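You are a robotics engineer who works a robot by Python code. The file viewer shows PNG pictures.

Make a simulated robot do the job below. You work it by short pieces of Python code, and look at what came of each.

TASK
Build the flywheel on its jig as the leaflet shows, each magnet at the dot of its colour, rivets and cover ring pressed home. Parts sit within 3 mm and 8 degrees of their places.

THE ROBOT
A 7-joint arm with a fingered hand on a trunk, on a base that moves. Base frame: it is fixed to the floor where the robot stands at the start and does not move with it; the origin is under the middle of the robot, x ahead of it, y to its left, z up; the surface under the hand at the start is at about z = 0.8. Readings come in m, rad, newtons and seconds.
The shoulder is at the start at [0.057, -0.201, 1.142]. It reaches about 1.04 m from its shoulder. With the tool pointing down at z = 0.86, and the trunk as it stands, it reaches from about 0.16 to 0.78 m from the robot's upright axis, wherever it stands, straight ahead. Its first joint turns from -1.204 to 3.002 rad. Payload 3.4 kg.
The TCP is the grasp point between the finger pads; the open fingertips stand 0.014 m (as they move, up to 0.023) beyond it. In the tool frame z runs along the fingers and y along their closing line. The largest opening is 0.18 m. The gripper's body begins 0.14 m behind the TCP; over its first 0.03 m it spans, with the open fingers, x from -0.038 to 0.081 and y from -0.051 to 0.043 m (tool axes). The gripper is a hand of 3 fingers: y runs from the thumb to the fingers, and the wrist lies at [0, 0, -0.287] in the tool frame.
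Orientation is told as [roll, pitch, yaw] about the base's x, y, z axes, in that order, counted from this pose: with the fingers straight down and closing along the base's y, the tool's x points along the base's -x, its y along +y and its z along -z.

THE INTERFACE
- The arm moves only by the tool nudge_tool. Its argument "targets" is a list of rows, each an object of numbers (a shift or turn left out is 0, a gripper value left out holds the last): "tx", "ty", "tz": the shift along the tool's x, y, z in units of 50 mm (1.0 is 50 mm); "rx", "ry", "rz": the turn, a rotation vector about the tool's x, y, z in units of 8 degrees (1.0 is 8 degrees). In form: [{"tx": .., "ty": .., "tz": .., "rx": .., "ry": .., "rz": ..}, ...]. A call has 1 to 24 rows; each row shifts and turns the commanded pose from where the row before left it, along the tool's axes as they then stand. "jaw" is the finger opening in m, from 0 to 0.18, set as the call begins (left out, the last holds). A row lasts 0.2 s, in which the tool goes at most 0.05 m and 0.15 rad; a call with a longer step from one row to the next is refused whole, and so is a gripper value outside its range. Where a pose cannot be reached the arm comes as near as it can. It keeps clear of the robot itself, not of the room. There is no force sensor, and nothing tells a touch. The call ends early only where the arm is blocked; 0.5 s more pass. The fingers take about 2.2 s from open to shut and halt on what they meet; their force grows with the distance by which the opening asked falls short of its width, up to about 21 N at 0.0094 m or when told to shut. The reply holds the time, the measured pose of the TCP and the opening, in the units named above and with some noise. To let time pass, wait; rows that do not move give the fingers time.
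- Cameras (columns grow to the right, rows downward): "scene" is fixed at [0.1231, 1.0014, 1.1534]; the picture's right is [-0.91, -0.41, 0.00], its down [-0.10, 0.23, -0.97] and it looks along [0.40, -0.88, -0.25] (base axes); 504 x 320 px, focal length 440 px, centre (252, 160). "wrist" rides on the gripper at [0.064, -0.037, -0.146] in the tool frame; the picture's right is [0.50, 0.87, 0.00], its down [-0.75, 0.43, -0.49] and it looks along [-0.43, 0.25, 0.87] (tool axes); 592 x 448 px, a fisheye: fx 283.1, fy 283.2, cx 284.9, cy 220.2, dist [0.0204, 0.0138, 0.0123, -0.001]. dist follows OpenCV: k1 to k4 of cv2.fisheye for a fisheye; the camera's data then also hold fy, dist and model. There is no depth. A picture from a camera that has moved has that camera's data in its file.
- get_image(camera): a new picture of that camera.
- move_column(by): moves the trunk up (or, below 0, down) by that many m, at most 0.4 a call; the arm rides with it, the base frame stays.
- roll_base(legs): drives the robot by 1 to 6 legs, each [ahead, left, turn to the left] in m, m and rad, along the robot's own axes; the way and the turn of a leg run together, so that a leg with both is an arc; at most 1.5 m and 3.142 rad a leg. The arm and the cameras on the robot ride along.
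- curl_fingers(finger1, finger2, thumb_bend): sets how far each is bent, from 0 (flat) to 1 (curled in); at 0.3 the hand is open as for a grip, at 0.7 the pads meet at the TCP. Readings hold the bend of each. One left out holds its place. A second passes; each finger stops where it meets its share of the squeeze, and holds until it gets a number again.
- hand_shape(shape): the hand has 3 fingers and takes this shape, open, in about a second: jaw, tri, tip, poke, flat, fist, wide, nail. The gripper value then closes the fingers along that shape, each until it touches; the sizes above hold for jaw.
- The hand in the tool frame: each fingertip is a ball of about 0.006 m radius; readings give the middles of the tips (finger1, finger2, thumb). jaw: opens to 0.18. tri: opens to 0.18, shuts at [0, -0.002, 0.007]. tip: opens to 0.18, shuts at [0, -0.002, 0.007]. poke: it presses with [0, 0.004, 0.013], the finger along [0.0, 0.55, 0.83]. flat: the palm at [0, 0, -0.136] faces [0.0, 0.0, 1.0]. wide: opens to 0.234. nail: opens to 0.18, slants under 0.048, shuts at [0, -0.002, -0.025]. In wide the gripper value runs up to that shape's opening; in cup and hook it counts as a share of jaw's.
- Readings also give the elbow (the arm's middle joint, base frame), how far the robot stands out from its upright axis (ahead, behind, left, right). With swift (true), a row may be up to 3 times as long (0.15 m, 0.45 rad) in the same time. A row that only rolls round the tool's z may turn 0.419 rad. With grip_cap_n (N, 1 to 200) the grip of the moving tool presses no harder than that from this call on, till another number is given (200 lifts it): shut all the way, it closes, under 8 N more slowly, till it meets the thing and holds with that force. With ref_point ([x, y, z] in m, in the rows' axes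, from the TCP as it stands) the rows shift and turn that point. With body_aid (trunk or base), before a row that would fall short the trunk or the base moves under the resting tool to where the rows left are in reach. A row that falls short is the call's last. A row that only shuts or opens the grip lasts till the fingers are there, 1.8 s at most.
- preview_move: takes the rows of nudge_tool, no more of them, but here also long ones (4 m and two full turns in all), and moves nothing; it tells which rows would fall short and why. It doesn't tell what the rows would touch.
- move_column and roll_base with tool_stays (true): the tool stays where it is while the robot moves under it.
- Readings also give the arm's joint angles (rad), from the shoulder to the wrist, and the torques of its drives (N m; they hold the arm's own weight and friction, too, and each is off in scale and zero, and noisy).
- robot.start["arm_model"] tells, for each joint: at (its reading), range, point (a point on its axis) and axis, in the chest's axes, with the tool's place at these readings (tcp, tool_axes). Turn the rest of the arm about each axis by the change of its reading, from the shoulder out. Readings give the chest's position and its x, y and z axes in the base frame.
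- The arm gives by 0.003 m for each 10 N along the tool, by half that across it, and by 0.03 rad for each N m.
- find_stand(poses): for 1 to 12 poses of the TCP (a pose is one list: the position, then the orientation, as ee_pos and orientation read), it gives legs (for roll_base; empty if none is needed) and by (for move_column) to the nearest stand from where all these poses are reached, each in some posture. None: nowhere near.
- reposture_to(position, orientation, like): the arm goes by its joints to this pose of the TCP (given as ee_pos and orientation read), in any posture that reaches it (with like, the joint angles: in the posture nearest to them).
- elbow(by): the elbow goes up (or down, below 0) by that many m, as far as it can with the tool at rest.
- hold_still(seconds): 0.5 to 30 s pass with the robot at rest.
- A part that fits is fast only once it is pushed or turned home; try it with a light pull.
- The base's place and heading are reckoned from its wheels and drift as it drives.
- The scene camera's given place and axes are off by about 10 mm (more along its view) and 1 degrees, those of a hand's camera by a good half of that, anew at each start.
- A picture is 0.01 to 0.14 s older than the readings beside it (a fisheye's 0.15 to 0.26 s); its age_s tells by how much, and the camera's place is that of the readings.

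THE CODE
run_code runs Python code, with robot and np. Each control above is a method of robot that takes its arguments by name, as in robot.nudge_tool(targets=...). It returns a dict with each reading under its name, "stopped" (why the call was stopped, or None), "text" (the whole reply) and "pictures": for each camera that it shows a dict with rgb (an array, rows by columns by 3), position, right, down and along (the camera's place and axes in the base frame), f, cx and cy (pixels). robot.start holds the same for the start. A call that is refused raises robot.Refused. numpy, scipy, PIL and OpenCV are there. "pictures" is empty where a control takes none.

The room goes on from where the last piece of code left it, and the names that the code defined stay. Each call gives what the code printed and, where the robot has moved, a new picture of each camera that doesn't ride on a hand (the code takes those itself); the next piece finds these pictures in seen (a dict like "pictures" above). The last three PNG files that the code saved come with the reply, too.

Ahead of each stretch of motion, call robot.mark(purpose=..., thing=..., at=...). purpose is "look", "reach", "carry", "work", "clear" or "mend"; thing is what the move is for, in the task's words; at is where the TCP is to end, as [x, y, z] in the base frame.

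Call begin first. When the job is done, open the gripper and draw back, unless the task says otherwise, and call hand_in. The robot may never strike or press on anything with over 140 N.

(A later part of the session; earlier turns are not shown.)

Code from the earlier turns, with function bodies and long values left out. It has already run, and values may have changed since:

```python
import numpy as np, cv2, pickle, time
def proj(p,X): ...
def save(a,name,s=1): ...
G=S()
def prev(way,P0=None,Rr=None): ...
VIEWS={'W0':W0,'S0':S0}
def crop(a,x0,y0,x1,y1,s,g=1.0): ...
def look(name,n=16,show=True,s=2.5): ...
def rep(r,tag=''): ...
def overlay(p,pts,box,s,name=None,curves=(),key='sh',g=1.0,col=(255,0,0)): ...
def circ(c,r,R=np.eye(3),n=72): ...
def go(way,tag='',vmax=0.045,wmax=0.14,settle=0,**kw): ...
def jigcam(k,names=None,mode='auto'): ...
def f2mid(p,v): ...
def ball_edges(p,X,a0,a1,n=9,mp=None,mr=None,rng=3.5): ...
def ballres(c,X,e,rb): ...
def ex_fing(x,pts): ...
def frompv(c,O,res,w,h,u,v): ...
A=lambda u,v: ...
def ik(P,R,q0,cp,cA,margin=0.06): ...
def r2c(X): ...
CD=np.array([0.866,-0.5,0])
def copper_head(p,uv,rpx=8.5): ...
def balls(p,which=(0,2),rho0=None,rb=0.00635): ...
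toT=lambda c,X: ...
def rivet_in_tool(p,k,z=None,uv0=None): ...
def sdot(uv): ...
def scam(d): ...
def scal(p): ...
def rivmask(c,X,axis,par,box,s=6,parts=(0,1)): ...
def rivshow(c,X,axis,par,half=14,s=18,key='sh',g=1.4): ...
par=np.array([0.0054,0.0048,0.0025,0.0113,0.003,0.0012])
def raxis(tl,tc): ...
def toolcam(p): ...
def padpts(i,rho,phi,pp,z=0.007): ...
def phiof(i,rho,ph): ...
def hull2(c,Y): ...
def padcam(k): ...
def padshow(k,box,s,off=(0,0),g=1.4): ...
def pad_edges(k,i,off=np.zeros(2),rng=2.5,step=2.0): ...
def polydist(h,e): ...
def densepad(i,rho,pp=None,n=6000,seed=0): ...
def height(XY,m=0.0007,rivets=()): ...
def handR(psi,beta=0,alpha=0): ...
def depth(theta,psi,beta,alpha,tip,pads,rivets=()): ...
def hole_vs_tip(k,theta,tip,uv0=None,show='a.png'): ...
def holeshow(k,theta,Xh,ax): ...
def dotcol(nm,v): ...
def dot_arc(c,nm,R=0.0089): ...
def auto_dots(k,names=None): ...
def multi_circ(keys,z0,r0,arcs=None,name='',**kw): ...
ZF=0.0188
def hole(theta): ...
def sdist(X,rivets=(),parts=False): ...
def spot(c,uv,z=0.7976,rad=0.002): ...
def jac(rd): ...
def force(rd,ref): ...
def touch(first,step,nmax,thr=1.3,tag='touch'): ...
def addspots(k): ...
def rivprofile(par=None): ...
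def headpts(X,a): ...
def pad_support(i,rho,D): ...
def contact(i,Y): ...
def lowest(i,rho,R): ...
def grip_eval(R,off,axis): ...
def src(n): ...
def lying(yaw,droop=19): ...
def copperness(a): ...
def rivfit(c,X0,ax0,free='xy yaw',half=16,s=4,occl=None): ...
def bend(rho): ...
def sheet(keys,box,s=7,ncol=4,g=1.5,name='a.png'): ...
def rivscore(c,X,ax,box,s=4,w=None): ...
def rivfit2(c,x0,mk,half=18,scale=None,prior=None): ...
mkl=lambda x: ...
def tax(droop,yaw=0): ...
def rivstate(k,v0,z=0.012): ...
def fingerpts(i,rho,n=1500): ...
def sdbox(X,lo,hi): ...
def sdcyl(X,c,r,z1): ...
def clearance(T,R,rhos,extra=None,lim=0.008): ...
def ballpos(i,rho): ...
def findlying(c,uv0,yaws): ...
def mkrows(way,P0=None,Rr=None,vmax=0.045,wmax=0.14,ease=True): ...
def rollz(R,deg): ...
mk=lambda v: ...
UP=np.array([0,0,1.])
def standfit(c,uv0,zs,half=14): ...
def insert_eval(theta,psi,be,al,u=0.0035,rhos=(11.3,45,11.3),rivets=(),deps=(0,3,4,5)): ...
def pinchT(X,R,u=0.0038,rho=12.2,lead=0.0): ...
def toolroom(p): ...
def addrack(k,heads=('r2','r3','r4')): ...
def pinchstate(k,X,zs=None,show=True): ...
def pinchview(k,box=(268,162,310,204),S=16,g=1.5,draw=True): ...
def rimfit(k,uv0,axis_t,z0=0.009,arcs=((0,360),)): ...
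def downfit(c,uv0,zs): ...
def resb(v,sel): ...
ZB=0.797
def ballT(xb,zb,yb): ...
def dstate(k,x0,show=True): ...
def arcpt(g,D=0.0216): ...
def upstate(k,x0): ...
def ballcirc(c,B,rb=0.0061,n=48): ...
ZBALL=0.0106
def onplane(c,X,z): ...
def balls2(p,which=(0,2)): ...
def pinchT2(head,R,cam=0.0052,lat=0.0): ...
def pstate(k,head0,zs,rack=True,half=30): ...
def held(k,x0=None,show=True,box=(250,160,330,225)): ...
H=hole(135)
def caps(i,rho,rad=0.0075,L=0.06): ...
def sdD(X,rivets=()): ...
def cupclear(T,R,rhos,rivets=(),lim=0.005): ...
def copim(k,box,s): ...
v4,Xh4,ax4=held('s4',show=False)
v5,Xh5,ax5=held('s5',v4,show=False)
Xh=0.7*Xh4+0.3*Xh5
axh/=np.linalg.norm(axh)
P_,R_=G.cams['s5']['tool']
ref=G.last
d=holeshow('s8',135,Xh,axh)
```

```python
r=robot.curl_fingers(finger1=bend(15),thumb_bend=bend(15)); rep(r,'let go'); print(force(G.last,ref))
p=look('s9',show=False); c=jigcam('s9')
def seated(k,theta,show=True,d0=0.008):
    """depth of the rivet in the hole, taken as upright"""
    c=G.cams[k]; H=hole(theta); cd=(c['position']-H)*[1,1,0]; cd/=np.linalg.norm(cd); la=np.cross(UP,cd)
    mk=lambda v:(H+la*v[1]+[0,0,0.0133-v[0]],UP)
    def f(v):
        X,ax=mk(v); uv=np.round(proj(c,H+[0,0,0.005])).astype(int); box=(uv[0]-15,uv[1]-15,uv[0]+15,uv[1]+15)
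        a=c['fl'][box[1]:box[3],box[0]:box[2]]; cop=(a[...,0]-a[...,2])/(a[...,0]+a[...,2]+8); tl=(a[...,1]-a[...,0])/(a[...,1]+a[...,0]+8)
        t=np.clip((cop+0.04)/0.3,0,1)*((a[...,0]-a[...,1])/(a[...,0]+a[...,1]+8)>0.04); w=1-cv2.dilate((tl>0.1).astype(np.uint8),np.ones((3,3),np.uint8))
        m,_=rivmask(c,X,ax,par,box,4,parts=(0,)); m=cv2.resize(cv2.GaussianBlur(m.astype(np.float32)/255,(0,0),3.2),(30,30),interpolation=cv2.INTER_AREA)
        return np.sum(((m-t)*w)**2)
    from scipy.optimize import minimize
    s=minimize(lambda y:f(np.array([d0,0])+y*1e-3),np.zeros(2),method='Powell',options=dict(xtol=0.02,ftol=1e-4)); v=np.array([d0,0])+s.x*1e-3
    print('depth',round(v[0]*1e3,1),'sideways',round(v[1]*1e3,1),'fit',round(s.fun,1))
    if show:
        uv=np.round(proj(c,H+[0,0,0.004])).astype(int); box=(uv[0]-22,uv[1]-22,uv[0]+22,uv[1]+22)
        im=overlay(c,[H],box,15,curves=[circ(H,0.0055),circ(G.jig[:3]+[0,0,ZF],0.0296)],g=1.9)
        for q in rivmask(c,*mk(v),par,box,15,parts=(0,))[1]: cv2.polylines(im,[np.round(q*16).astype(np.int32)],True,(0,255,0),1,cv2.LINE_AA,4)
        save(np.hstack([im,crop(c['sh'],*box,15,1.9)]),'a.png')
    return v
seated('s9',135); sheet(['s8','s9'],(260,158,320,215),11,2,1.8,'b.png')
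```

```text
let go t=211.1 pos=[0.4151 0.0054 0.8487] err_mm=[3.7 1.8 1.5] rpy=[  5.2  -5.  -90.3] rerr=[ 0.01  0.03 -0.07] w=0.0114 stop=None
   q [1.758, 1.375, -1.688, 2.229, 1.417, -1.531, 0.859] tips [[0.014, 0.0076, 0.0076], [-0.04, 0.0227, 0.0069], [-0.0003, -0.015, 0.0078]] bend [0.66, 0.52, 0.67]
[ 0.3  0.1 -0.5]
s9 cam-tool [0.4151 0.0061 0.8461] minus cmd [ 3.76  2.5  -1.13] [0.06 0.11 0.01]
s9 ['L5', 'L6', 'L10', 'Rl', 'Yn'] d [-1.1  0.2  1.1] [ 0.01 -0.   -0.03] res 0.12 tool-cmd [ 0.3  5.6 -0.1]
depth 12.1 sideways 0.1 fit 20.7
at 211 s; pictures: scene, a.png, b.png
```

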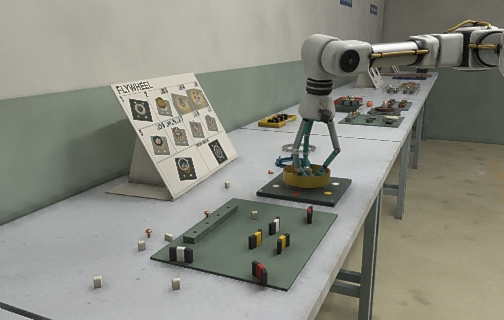

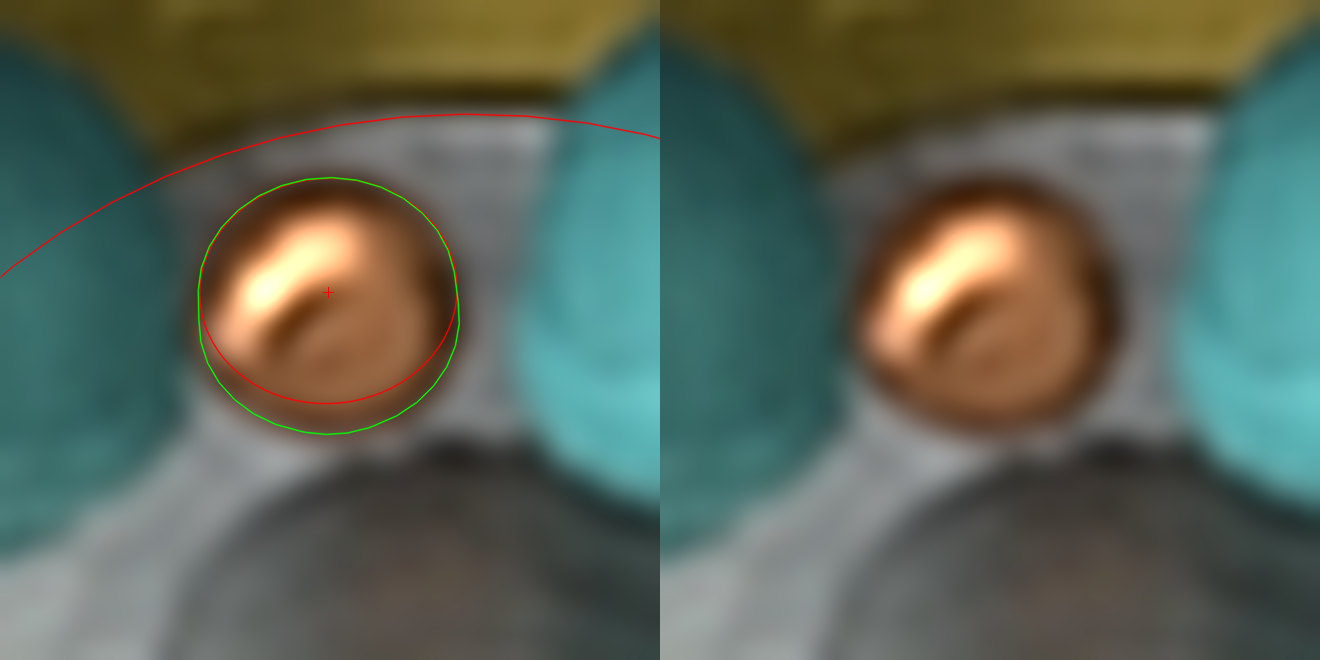

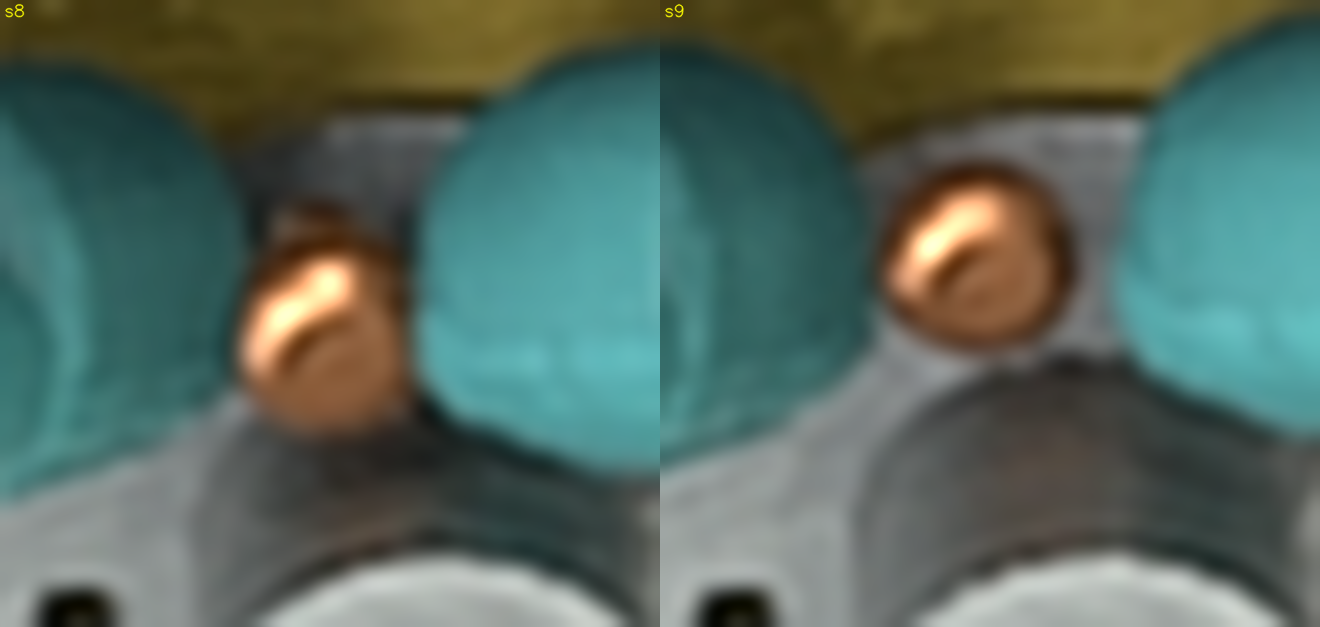

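```python
off=G.cams['s9']['tool'][0]-G.P
def pressT(theta,R,z,out=0.001):
    o=np.array([np.cos(np.radians(theta)),np.sin(np.radians(theta)),0])
    return hole(theta)+o*out+[0,0,z]-R@(CD*0.002+[0,0,ZBALL])
Tq=pressT(135,G.R,0.0061+0.0065)-off; print(Tq-G.P, cupclear(Tq+off-[0,0,0.008],G.R,(7,46,7),(),0.01))
robot.mark(purpose='work',thing='rivet',at=(Tq-[0,0,0.008]).tolist())
go([(Tq,None)],'up')
r=robot.curl_fingers(finger1=bend(6.5),thumb_bend=bend(6.5)); rep(r,'tips together'); ref=r
p=look('t0',show=False); c=jigcam('t0'); P_,R_=c['tool']
T=np.array(r['fingertips']); B=[P_+R_@(t*[1,1,0]+[0,0,ZBALL]-CD*0.0015) for t in T]; print(np.round(((B[0]+B[2])/2-H)*1e3,1))
save(overlay(c,[H],(235,145,345,235),12,curves=[circ(H+[0,0,0.003],0.0055)]+[ballcirc(c,b) for b in B],g=1.8),'a.png')
```

```text
[-0.00225654  0.00314268  0.00453868] [{'floor': 2.6, 'wall': -0.9, 'flange': -1.3, 'boss': 2.1}, {'floor': 8.4, 'wall': 8.0, 'flange': 4.5, 'boss': 7.7}, {'floor': 2.2, 'wall': 1.4, 'flange': -1.7, 'boss': 5.1, 'pin': 6.9}]
up t=211.7 pos=[0.4118 0.009  0.8542] err_mm=[2.7 2.3 2.4] rpy=[  5.2  -5.  -90.3] rerr=[ 0.01  0.03 -0.07] w=0.0123 stop=None
   q [1.763, 1.375, -1.679, 2.241, 1.426, -1.543, 0.869] tips [[0.014, 0.0076, 0.0076], [-0.04, 0.0227, 0.0069], [-0.0001, -0.0161, 0.0078]] bend [0.66, 0.52, 0.66]
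tips together t=213.1 pos=[0.4119 0.0091 0.8542] err_mm=[2.8 2.4 2.4] rpy=[  5.2  -5.  -90.3] rerr=[ 0.01  0.03 -0.07] w=0.0002 stop=None
   q [1.765, 1.375, -1.679, 2.241, 1.426, -1.543, 0.869] tips [[0.0064, 0.0039, 0.0071], [-0.04, 0.0227, 0.0069], [0.0005, -0.0068, 0.0083]] bend [0.7, 0.52, 0.7]
t0 cam-tool [0.4112 0.0085 0.8527] minus cmd [2.12 1.75 0.88] [0.09 0.11 0.02]
t0 ['L5', 'L6', 'L10', 'L14', 'Rl', 'Yn'] d [ 0.3  1.3 -0.6] [-0.    0.01 -0.04] res 0.11 tool-cmd [0.2 5.9 0.3]
[-0.6  1.4 12.9]
at 213 s; pictures: scene, a.png
```

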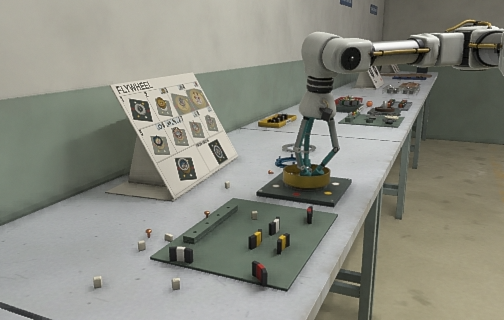

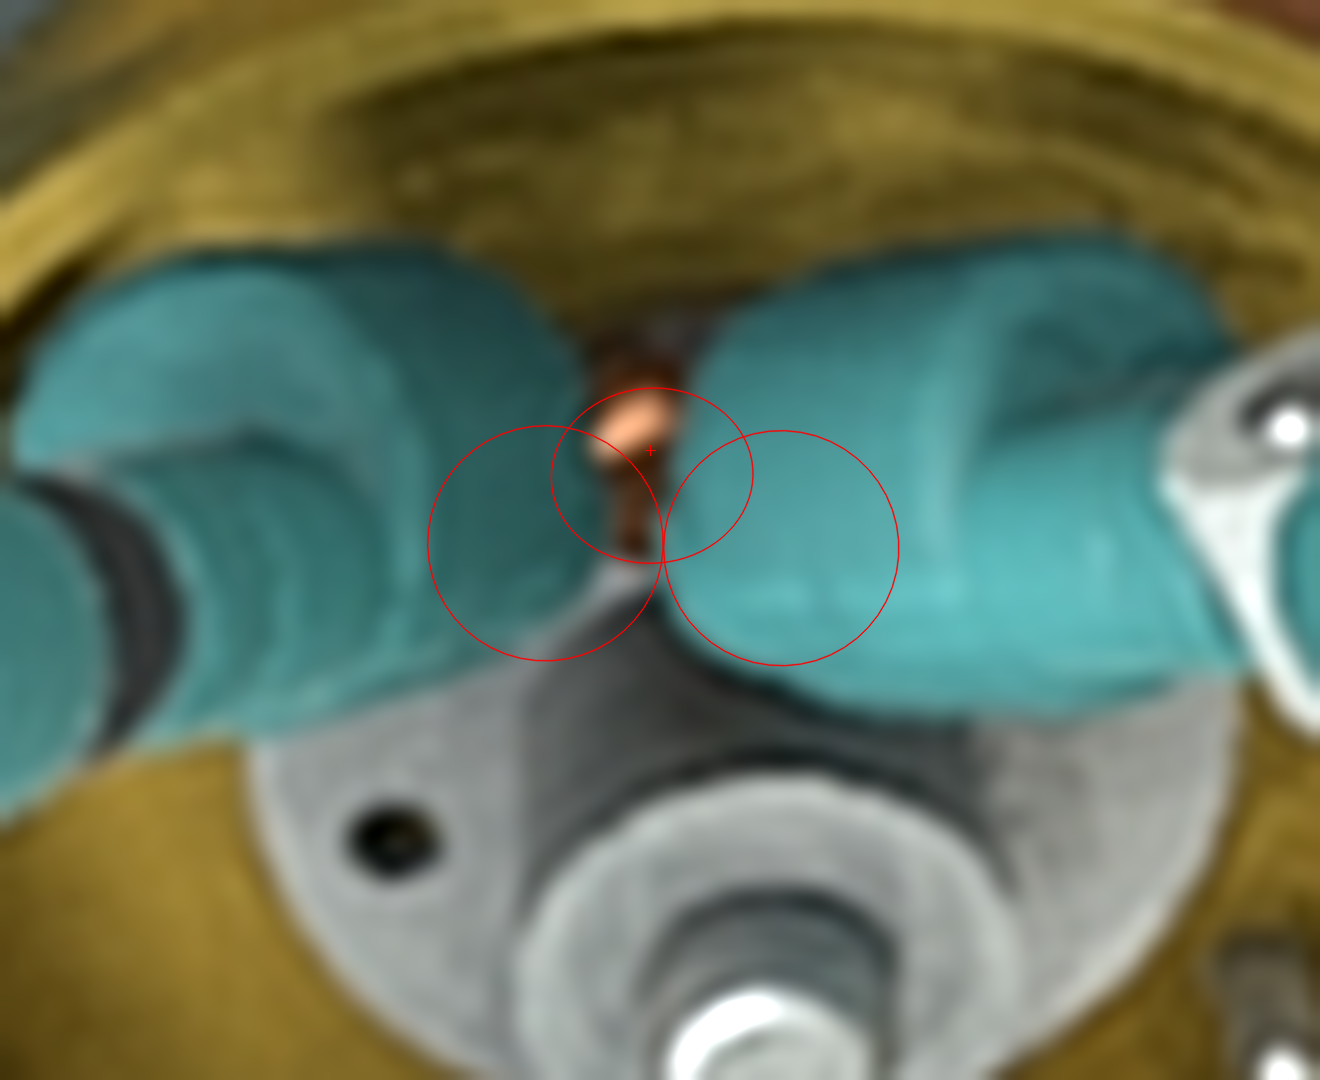

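```python
Pt=G.P.copy()
for i,dz in enumerate((0.005,0.009)):
    go([(Pt-[0,0,dz],None,0.003)],'press',settle=2); F=force(G.last,ref); print('dz',dz,'F',F)
    p=look(f't{i+1}',show=False)
    if F[2]>15: break
sheet(['t0','t1','t2'],(240,150,340,230),5,3,1.8,'a.png')
```

```text
press t=214.5 pos=[0.4133 0.0098 0.8497] err_mm=[4.2 3.1 2.9] rpy=[  5.3  -5.  -90.3] rerr=[ 0.01 -0.08 -0.06] w=0.0002 stop=None
   q [1.754, 1.375, -1.682, 2.241, 1.417, -1.532, 0.869] tips [[0.0068, 0.0034, 0.0075], [-0.04, 0.0227, 0.0069], [-0.0001, -0.0057, 0.008]] bend [0.7, 0.52, 0.7]
dz 0.005 F [0.  1.  3.2]
t1 cam-tool [0.412  0.0099 0.8483] minus cmd [2.85 3.16 1.52] [ 0.02 -0.06  0.11]
press t=215.5 pos=[0.4123 0.0103 0.8476] err_mm=[3.2 3.6 4.8] rpy=[  5.4  -5.  -90.1] rerr=[ 0.07 -0.14  0.12] w=0.0002 stop=None
   q [1.749, 1.375, -1.684, 2.239, 1.412, -1.527, 0.869] tips [[0.0061, 0.0041, 0.0062], [-0.04, 0.0227, 0.0069], [-0.0006, -0.0058, 0.0069]] bend [0.7, 0.52, 0.7]
dz 0.009 F [-0.6  1.2  7.1]
t2 cam-tool [0.4114 0.0096 0.8456] minus cmd [2.32 2.84 2.77] [ 0.05 -0.03  0.13]
at 216 s; pictures: scene, a.png
```

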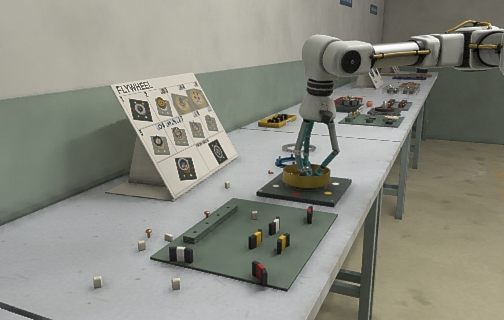

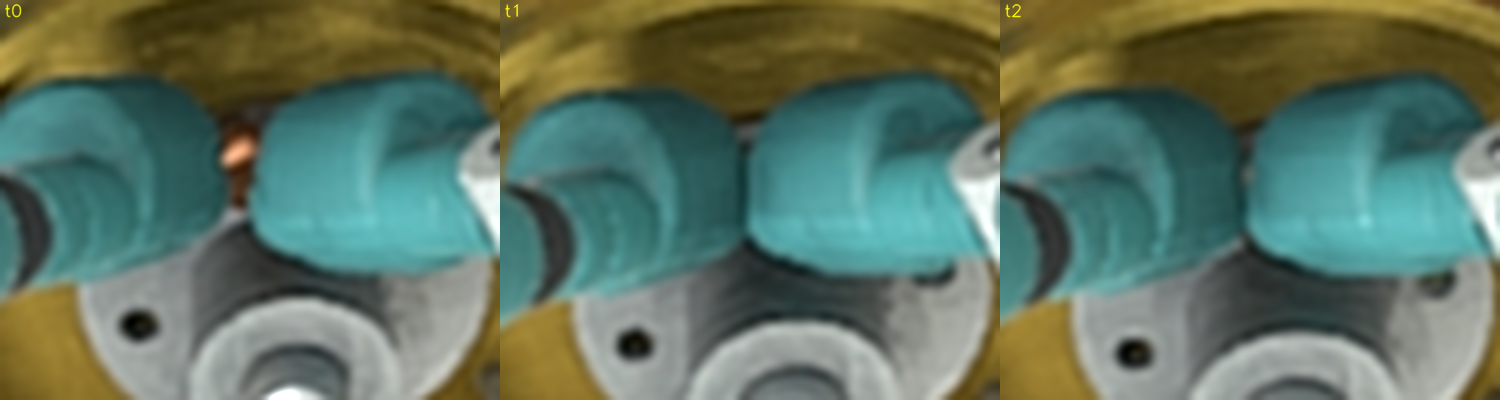

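```python
for i,dz in enumerate((0.013,0.017)):
    go([(Pt-[0,0,dz],None,0.003)],'press',settle=2); F=force(G.last,ref); print('dz',dz,'F',F)
    p=look(f't{i+3}',show=False)
    if F[2]>16: break
ks=[k for k in('t0','t1','t2','t3','t4') if k in VIEWS and VIEWS[k]['read']['clock']>212]
for k in ks: c=jigcam(k); print(k,'ball level over flange (undeflected)',round((c['tool'][0]+c['tool'][1]@(CD*0.002+[0,0,ZBALL])-H)[2]*1e3,1))
sheet(ks,(220,140,360,230),5,2,1.8,'a.png')
```

```text
press t=216.6 pos=[0.4127 0.0092 0.8465] err_mm=[3.6 2.5 7.7] rpy=[  5.3  -5.  -90. ] rerr=[ 0.01 -0.08  0.23] w=0.0002 stop=None
   q [1.744, 1.377, -1.684, 2.238, 1.407, -1.522, 0.867] tips [[0.0061, 0.0041, 0.0062], [-0.04, 0.0227, 0.0069], [-0.0006, -0.0058, 0.0069]] bend [0.7, 0.52, 0.7]
dz 0.013 F [-3.2  2.2 14.3]
t3 cam-tool [0.412  0.0098 0.8451] minus cmd [2.92 3.09 6.35] [ 0.12 -0.23  0.  ]
press t=217.5 pos=[0.4116 0.0099 0.845 ] err_mm=[ 2.5  3.2 10.2] rpy=[  5.4  -5.  -90.2] rerr=[ 0.07 -0.2   0.07] w=0.0002 stop=None
   q [1.74, 1.375, -1.684, 2.234, 1.405, -1.52, 0.866] tips [[0.0058, 0.0059, 0.0062], [-0.04, 0.0227, 0.0069], [-0.0006, -0.0058, 0.0069]] bend [0.7, 0.52, 0.71]
dz 0.017 F [-5.4  1.5 19.5]
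t4 cam-tool [0.4123 0.0101 0.8446] minus cmd [3.14 3.41 9.76] [ 0.05 -0.16  0.08]
t0 ['L5', 'L6', 'L10', 'L14', 'Rl', 'Yn'] d [ 0.3  1.3 -0.6] [-0.    0.01 -0.04] res 0.11 tool-cmd [0.2 5.9 0.3]
t0 ball level over flange (undeflected) 12.9
t1 ['L5', 'L6', 'L10', 'L14', 'Rl', 'Yn'] d [-0.2  0.6 -0. ] [ 0.03  0.05 -0.1 ] res 0.11 tool-cmd [0.3 6.6 1.5]
t1 ball level over flange (undeflected) 9.2
t2 ['L5', 'L6', 'L10', 'L14', 'Rl', 'Yn'] d [0.2 1.  0.6] [ 0.02 -0.07 -0.13] res 0.39 tool-cmd [0.2 6.8 3.4]
t2 ball level over flange (undeflected) 7.0
t3 ['L5', 'L6', 'L10', 'Rl', 'Yn'] d [-1.1  0.7 -0.3] [-0.02  0.06  0.03] res 0.12 tool-cmd [-0.5  6.7  6.1]
t3 ball level over flange (undeflected) 5.7
t4 ['L5', 'L6', 'L10', 'Rl', 'Yn'] d [-1.4  0.3 -0.4] [ 0.   -0.01 -0.08] res 0.11 tool-cmd [-0.6  6.6  9.4]
t4 ball level over flange (undeflected) 5.1
at 218 s; pictures: scene, a.png
```

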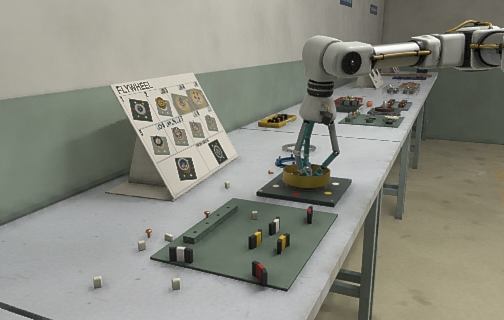

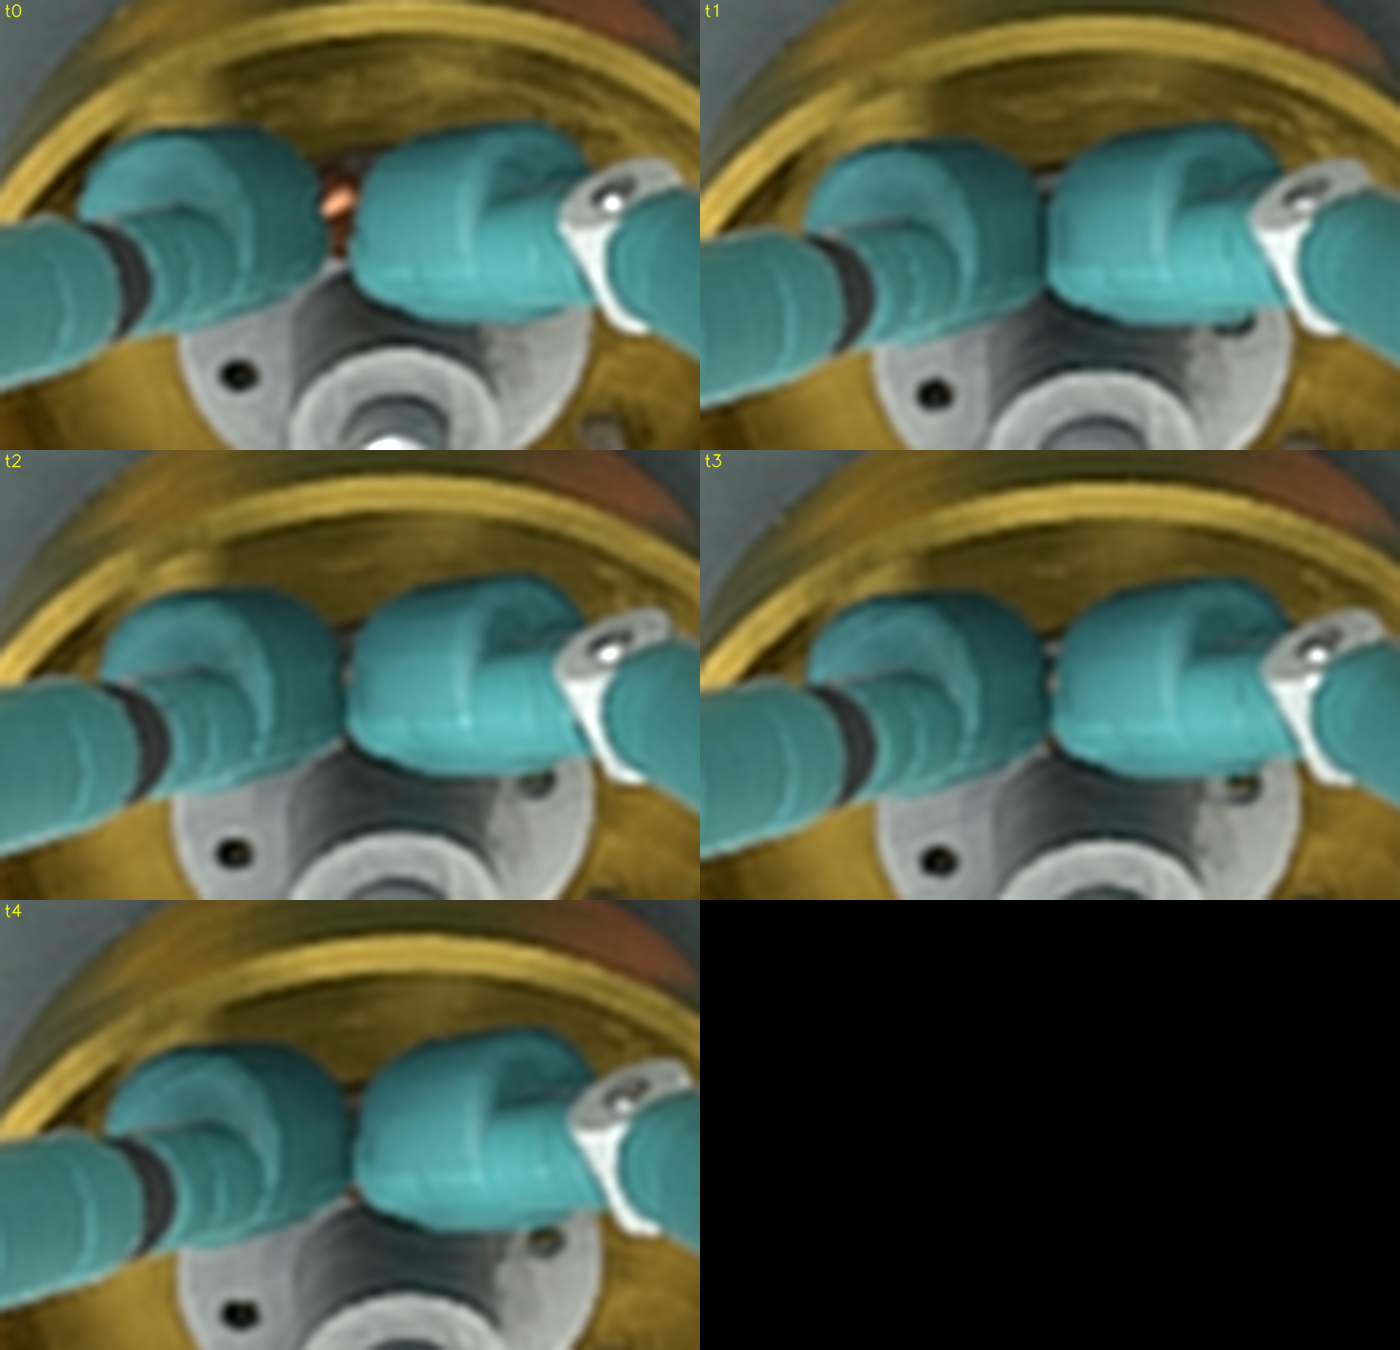

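```python
robot.mark(purpose='clear',thing='rivet',at=(Pt+[0,0,0.004]).tolist())
go([(Pt+[0.0015,-0.002,0.004],None,0.008)],'off')
r=robot.curl_fingers(finger1=bend(20),thumb_bend=bend(20)); rep(r,'open')
p=look('t5',show=False); c=jigcam('t5'); seated('t5',135)
def rect(k,C,z,half=0.016,res=0.00005,g=1.9,key='sh'):
    """the view laid flat on the level z about C; up = towards the camera"""
    c=G.cams[k]; cd=(c['position']-C)*[1,1,0]; cd/=np.linalg.norm(cd); la=np.cross(cd,UP); t=np.arange(-half,half,res); A,B_=np.meshgrid(t,t)
    X=np.r_[C[:2],z]+A[...,None]*la-B_[...,None]*cd; uv=proj(c,X.reshape(-1,3)).reshape(len(t),len(t),2).astype(np.float32)
    return (cv2.remap(c[key].astype(np.float32),uv[...,0],uv[...,1],cv2.INTER_LANCZOS4)*g).clip(0,255).astype(np.uint8)
ims=[np.ascontiguousarray(rect(k,H,H[2])) for k in('s9','t5')]
for im in ims:
    for y in range(0,640,40): cv2.line(im,(300,y),(340,y),(0,255,0),1)
save(np.hstack(ims),'b.png')
```

```text
off t=218.7 pos=[0.4137 0.0065 0.8571] err_mm=[3.1 1.8 1.3] rpy=[  5.2  -4.9 -90.2] rerr=[0.13 0.09 0.04] w=0.0002 stop=None
   q [1.756, 1.379, -1.662, 2.238, 1.431, -1.55, 0.862] tips [[0.0062, 0.0036, 0.0069], [-0.04, 0.0227, 0.0069], [-0.0006, -0.0058, 0.0069]] bend [0.7, 0.52, 0.7]
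open t=220.1 pos=[0.414  0.0062 0.8574] err_mm=[3.4 1.5 1.6] rpy=[  5.2  -4.9 -90.2] rerr=[0.13 0.09 0.04] w=0.0055 stop=None
   q [1.756, 1.377, -1.66, 2.236, 1.433, -1.552, 0.86] tips [[0.0117, 0.0072, 0.0064], [-0.04, 0.0227, 0.0069], [0.0, -0.0096, 0.0065]] bend [0.67, 0.52, 0.69]
t5 cam-tool [0.4135 0.0074 0.8547] minus cmd [ 2.84  2.68 -1.04] [0.05 0.08 0.05]
t5 ['L5', 'L6', 'L10', 'L14', 'Rl', 'Yn'] d [-0.9 -0.1  0.6] [ 0.01  0.02 -0.07] res 0.12 tool-cmd [-0.4  5.5 -0.5]
depth 11.8 sideways -0.3 fit 66.0
at 220 s; pictures: scene, a.png, b.png
```

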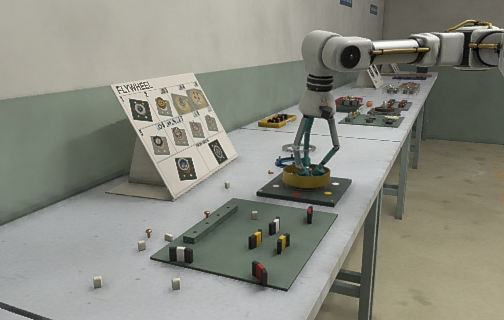

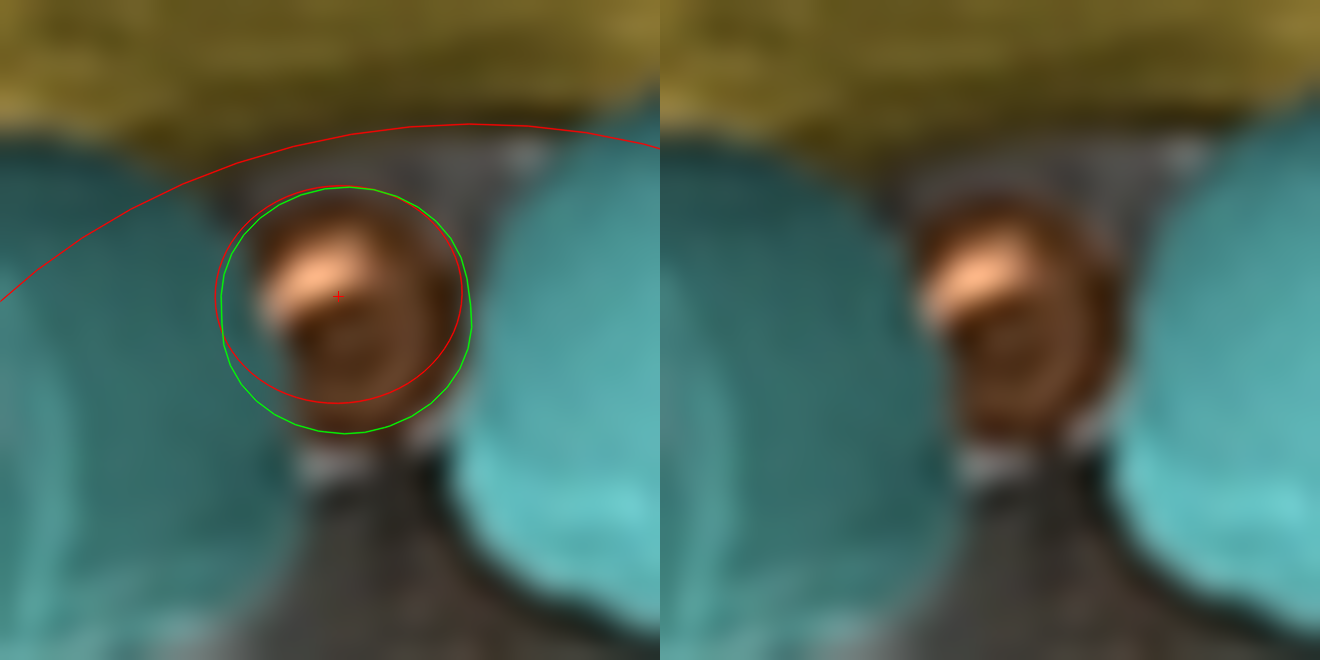

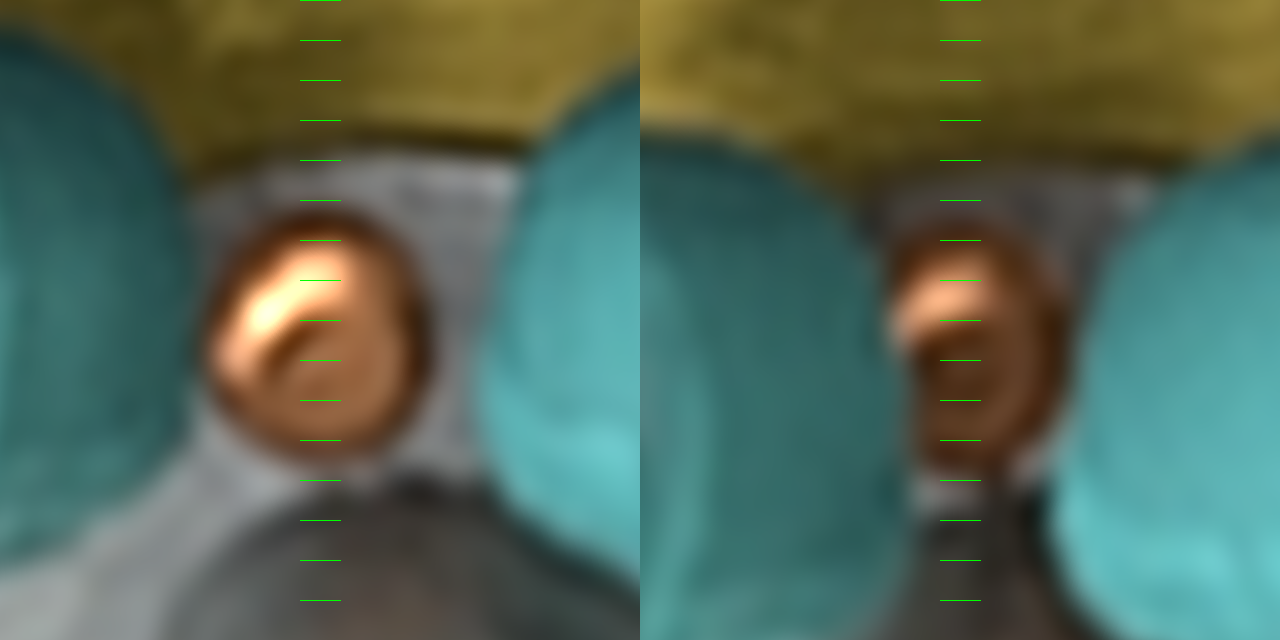

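```python
H2=np.array([0.5515,0.2765,0.8142])
def sdb(X,lo,hi):
    d=np.maximum(np.array(lo)-X,X-np.array(hi)); return np.linalg.norm(np.maximum(d,0),axis=1)+np.minimum(d.max(1),0)
for psi in(-210,-200,-190):
    R=handR(psi,0,-8); T=pinchT2(H2,R,0.0048)
    print(psi,[round(float((sdb(T+caps(i,r)[0]@R.T,(0.513,0.208,0.7),(0.537,0.39,0.817))-caps(i,r)[1]).min())*1e3,1) for i,r in enumerate((21,46,21))])
for be,al,dp in((2,-7,135),(5,-7,135),(5,-5,130),(4,-5,128)):
    R=handR(45+dp,be,al); print(be,al,dp,cupclear(pressT(45,R,0.005),R,(7,46,7),(135,225),0.008))
Rp=handR(-200,0,-8); Tp=pinchT2(H2,Rp,0.0048)-[-0.0007,0.0062,-0.0006]
R1=rollz(handR(-90,0,-4),-50)
prev([(G.P+[0,0,0.04],G.R),((G.P+Tp)/2*[1,1,0]+[0,0,0.90],handR(-145,0,-6)),(Tp+[0,0,0.03],Rp),(Tp,Rp)])
p=look('t6',show=False); c=jigcam('t6'); seated('t6',135)
```

```text
-210 [12.6, 7.9, 12.6]
-200 [15.7, 7.2, 9.3]
-190 [18.5, 5.0, 6.1]
2 -7 135 [{'floor': 3.0, 'wall': -0.3, 'flange': -0.9, 'boss': 1.9, 'pin': 0.4}, {'wall': 7.9, 'flange': 4.9, 'pin': 7.7, 'r225': 4.0}, {'floor': 2.6, 'wall': 1.6, 'flange': -1.3, 'boss': 5.1}]
5 -7 135 [{'floor': 3.3, 'wall': 1.4, 'flange': -0.6, 'boss': 1.9, 'pin': 1.4}, {'wall': 7.7, 'flange': 4.9, 'pin': 7.5, 'r225': 4.1}, {'floor': 2.3, 'wall': 0.1, 'flange': -1.6, 'boss': 5.1}]
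5 -5 130 [{'floor': 3.3, 'wall': 3.4, 'flange': -0.6, 'boss': 1.4, 'pin': 1.9}, {'floor': 7.1, 'wall': 5.2, 'flange': 3.2, 'pin': 3.2, 'r225': 6.7}, {'floor': 2.3, 'wall': 0.2, 'flange': -1.6, 'boss': 5.5}]
4 -5 128 [{'floor': 3.2, 'wall': 3.2, 'flange': -0.7, 'boss': 1.1, 'pin': 1.9}, {'floor': 7.1, 'wall': 4.9, 'flange': 3.2, 'pin': 2.3}, {'floor': 2.4, 'wall': 0.4, 'flange': -1.5, 'boss': 5.7}]
every row is in reach
fingertips at the last pose, as now bent (base frame): [[0.559, 0.261, 0.818], [0.505, 0.264, 0.826], [0.553, 0.28, 0.819]]
t6 cam-tool [0.4135 0.0074 0.8547] minus cmd [ 2.84  2.68 -1.04] [0.05 0.08 0.05]
t6 ['L5', 'L6', 'L10', 'L14', 'Rl', 'Yn'] d [-0.9 -0.1  0.6] [ 0.01  0.02 -0.07] res 0.12 tool-cmd [-0.4  5.5 -0.5]
depth 11.7 sideways -0.4 fit 68.5
at 220 s; pictures: scene, a.png
```

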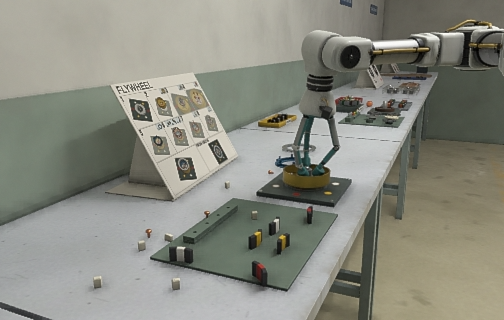

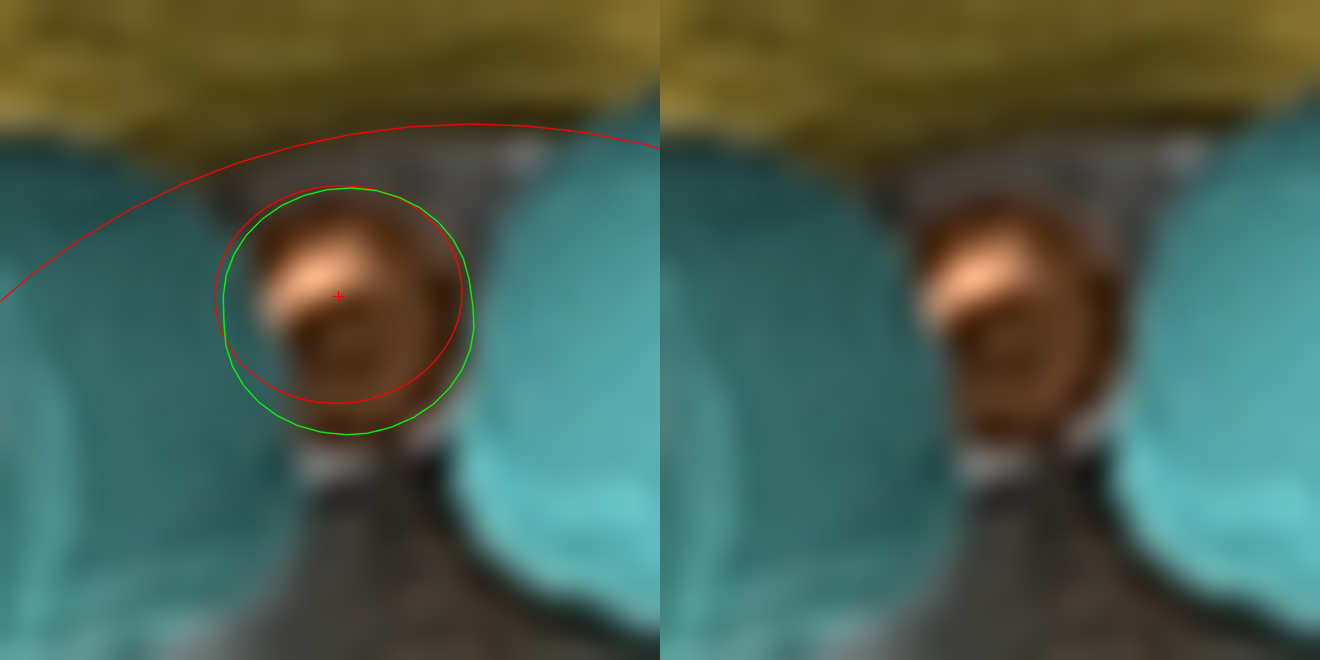

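```python
robot.mark(purpose='reach',thing='rivet',at=Tp.tolist())
P0=G.P.copy()
go([(P0+[0,0,0.030],None,0.02),(P0+[0.012,0.025,0.048],handR(-98,1,-7)),(Tp+[-0.01,-0.02,0.055],handR(-192,0,-8)),(Tp+[0,0,0.018],Rp,0.025)],'to r2',grip_cap_n=8)
r=robot.curl_fingers(finger1=bend(17.2),thumb_bend=bend(17.2)); rep(r,'set')
ZM=ZB+0.0032
X,B,c=pstate('u0',H2,ZM); save(crop(c['sh'],0,0,592,448,2.5),'b.png')
```

```text
to r2 t=224.2 pos=[0.5511 0.2731 0.8454] err_mm=[2.1 3.4 1.4] rpy=[  4.2  -7.  159.8] rerr=[-0.16  0.19  0.07] w=0.0194 stop=None
   q [1.773, 0.541, -1.691, 1.569, 1.738, -1.588, 2.937] tips [[0.0169, 0.0095, 0.0066], [-0.04, 0.0227, 0.0069], [-0.0001, -0.0206, 0.0073]] bend [0.64, 0.52, 0.64]
set t=225.1 pos=[0.5508 0.273  0.8453] err_mm=[1.8 3.3 1.3] rpy=[  4.1  -7.  160. ] rerr=[-0.    0.13  0.22] w=0.0159 stop=None
   q [1.772, 0.543, -1.691, 1.573, 1.737, -1.587, 2.937] tips [[0.0151, 0.0093, 0.0059], [-0.04, 0.0227, 0.0069], [-0.0006, -0.0181, 0.0066]] bend [0.65, 0.52, 0.65]
u0 cam-tool [0.551  0.2719 0.843 ] minus cmd [ 2.03  2.18 -0.94] [-0.13  0.11  0.19]
u0 [('rk2', np.float32(2.94), [2.0, 1.2]), ('rk3', np.float32(2.87), [1.7, 1.0])]
u0 ['rk2', 'rk3'] d [ 0.7  1.5 -0.1] [-0.01 -0.   -0.02] res 0.05 tool-cmd [ 0.4  6.6 -1. ]
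head [0.5491 0.2748 0.8135] fit 49.8 | head-mid cam,lat,z [ -6.29   1.51 -17.89] | balls cam [np.float64(7.2), np.float64(7.4)] lat [np.float64(15.5), np.float64(-15.8)] z [np.float64(0.8314), np.float64(0.8313)]
head in tool: cam,lat,z [ 3.64  1.36 29.2 ] tool [0.5494 0.2763 0.8429]
at 225 s; pictures: scene, a.png, b.png
```

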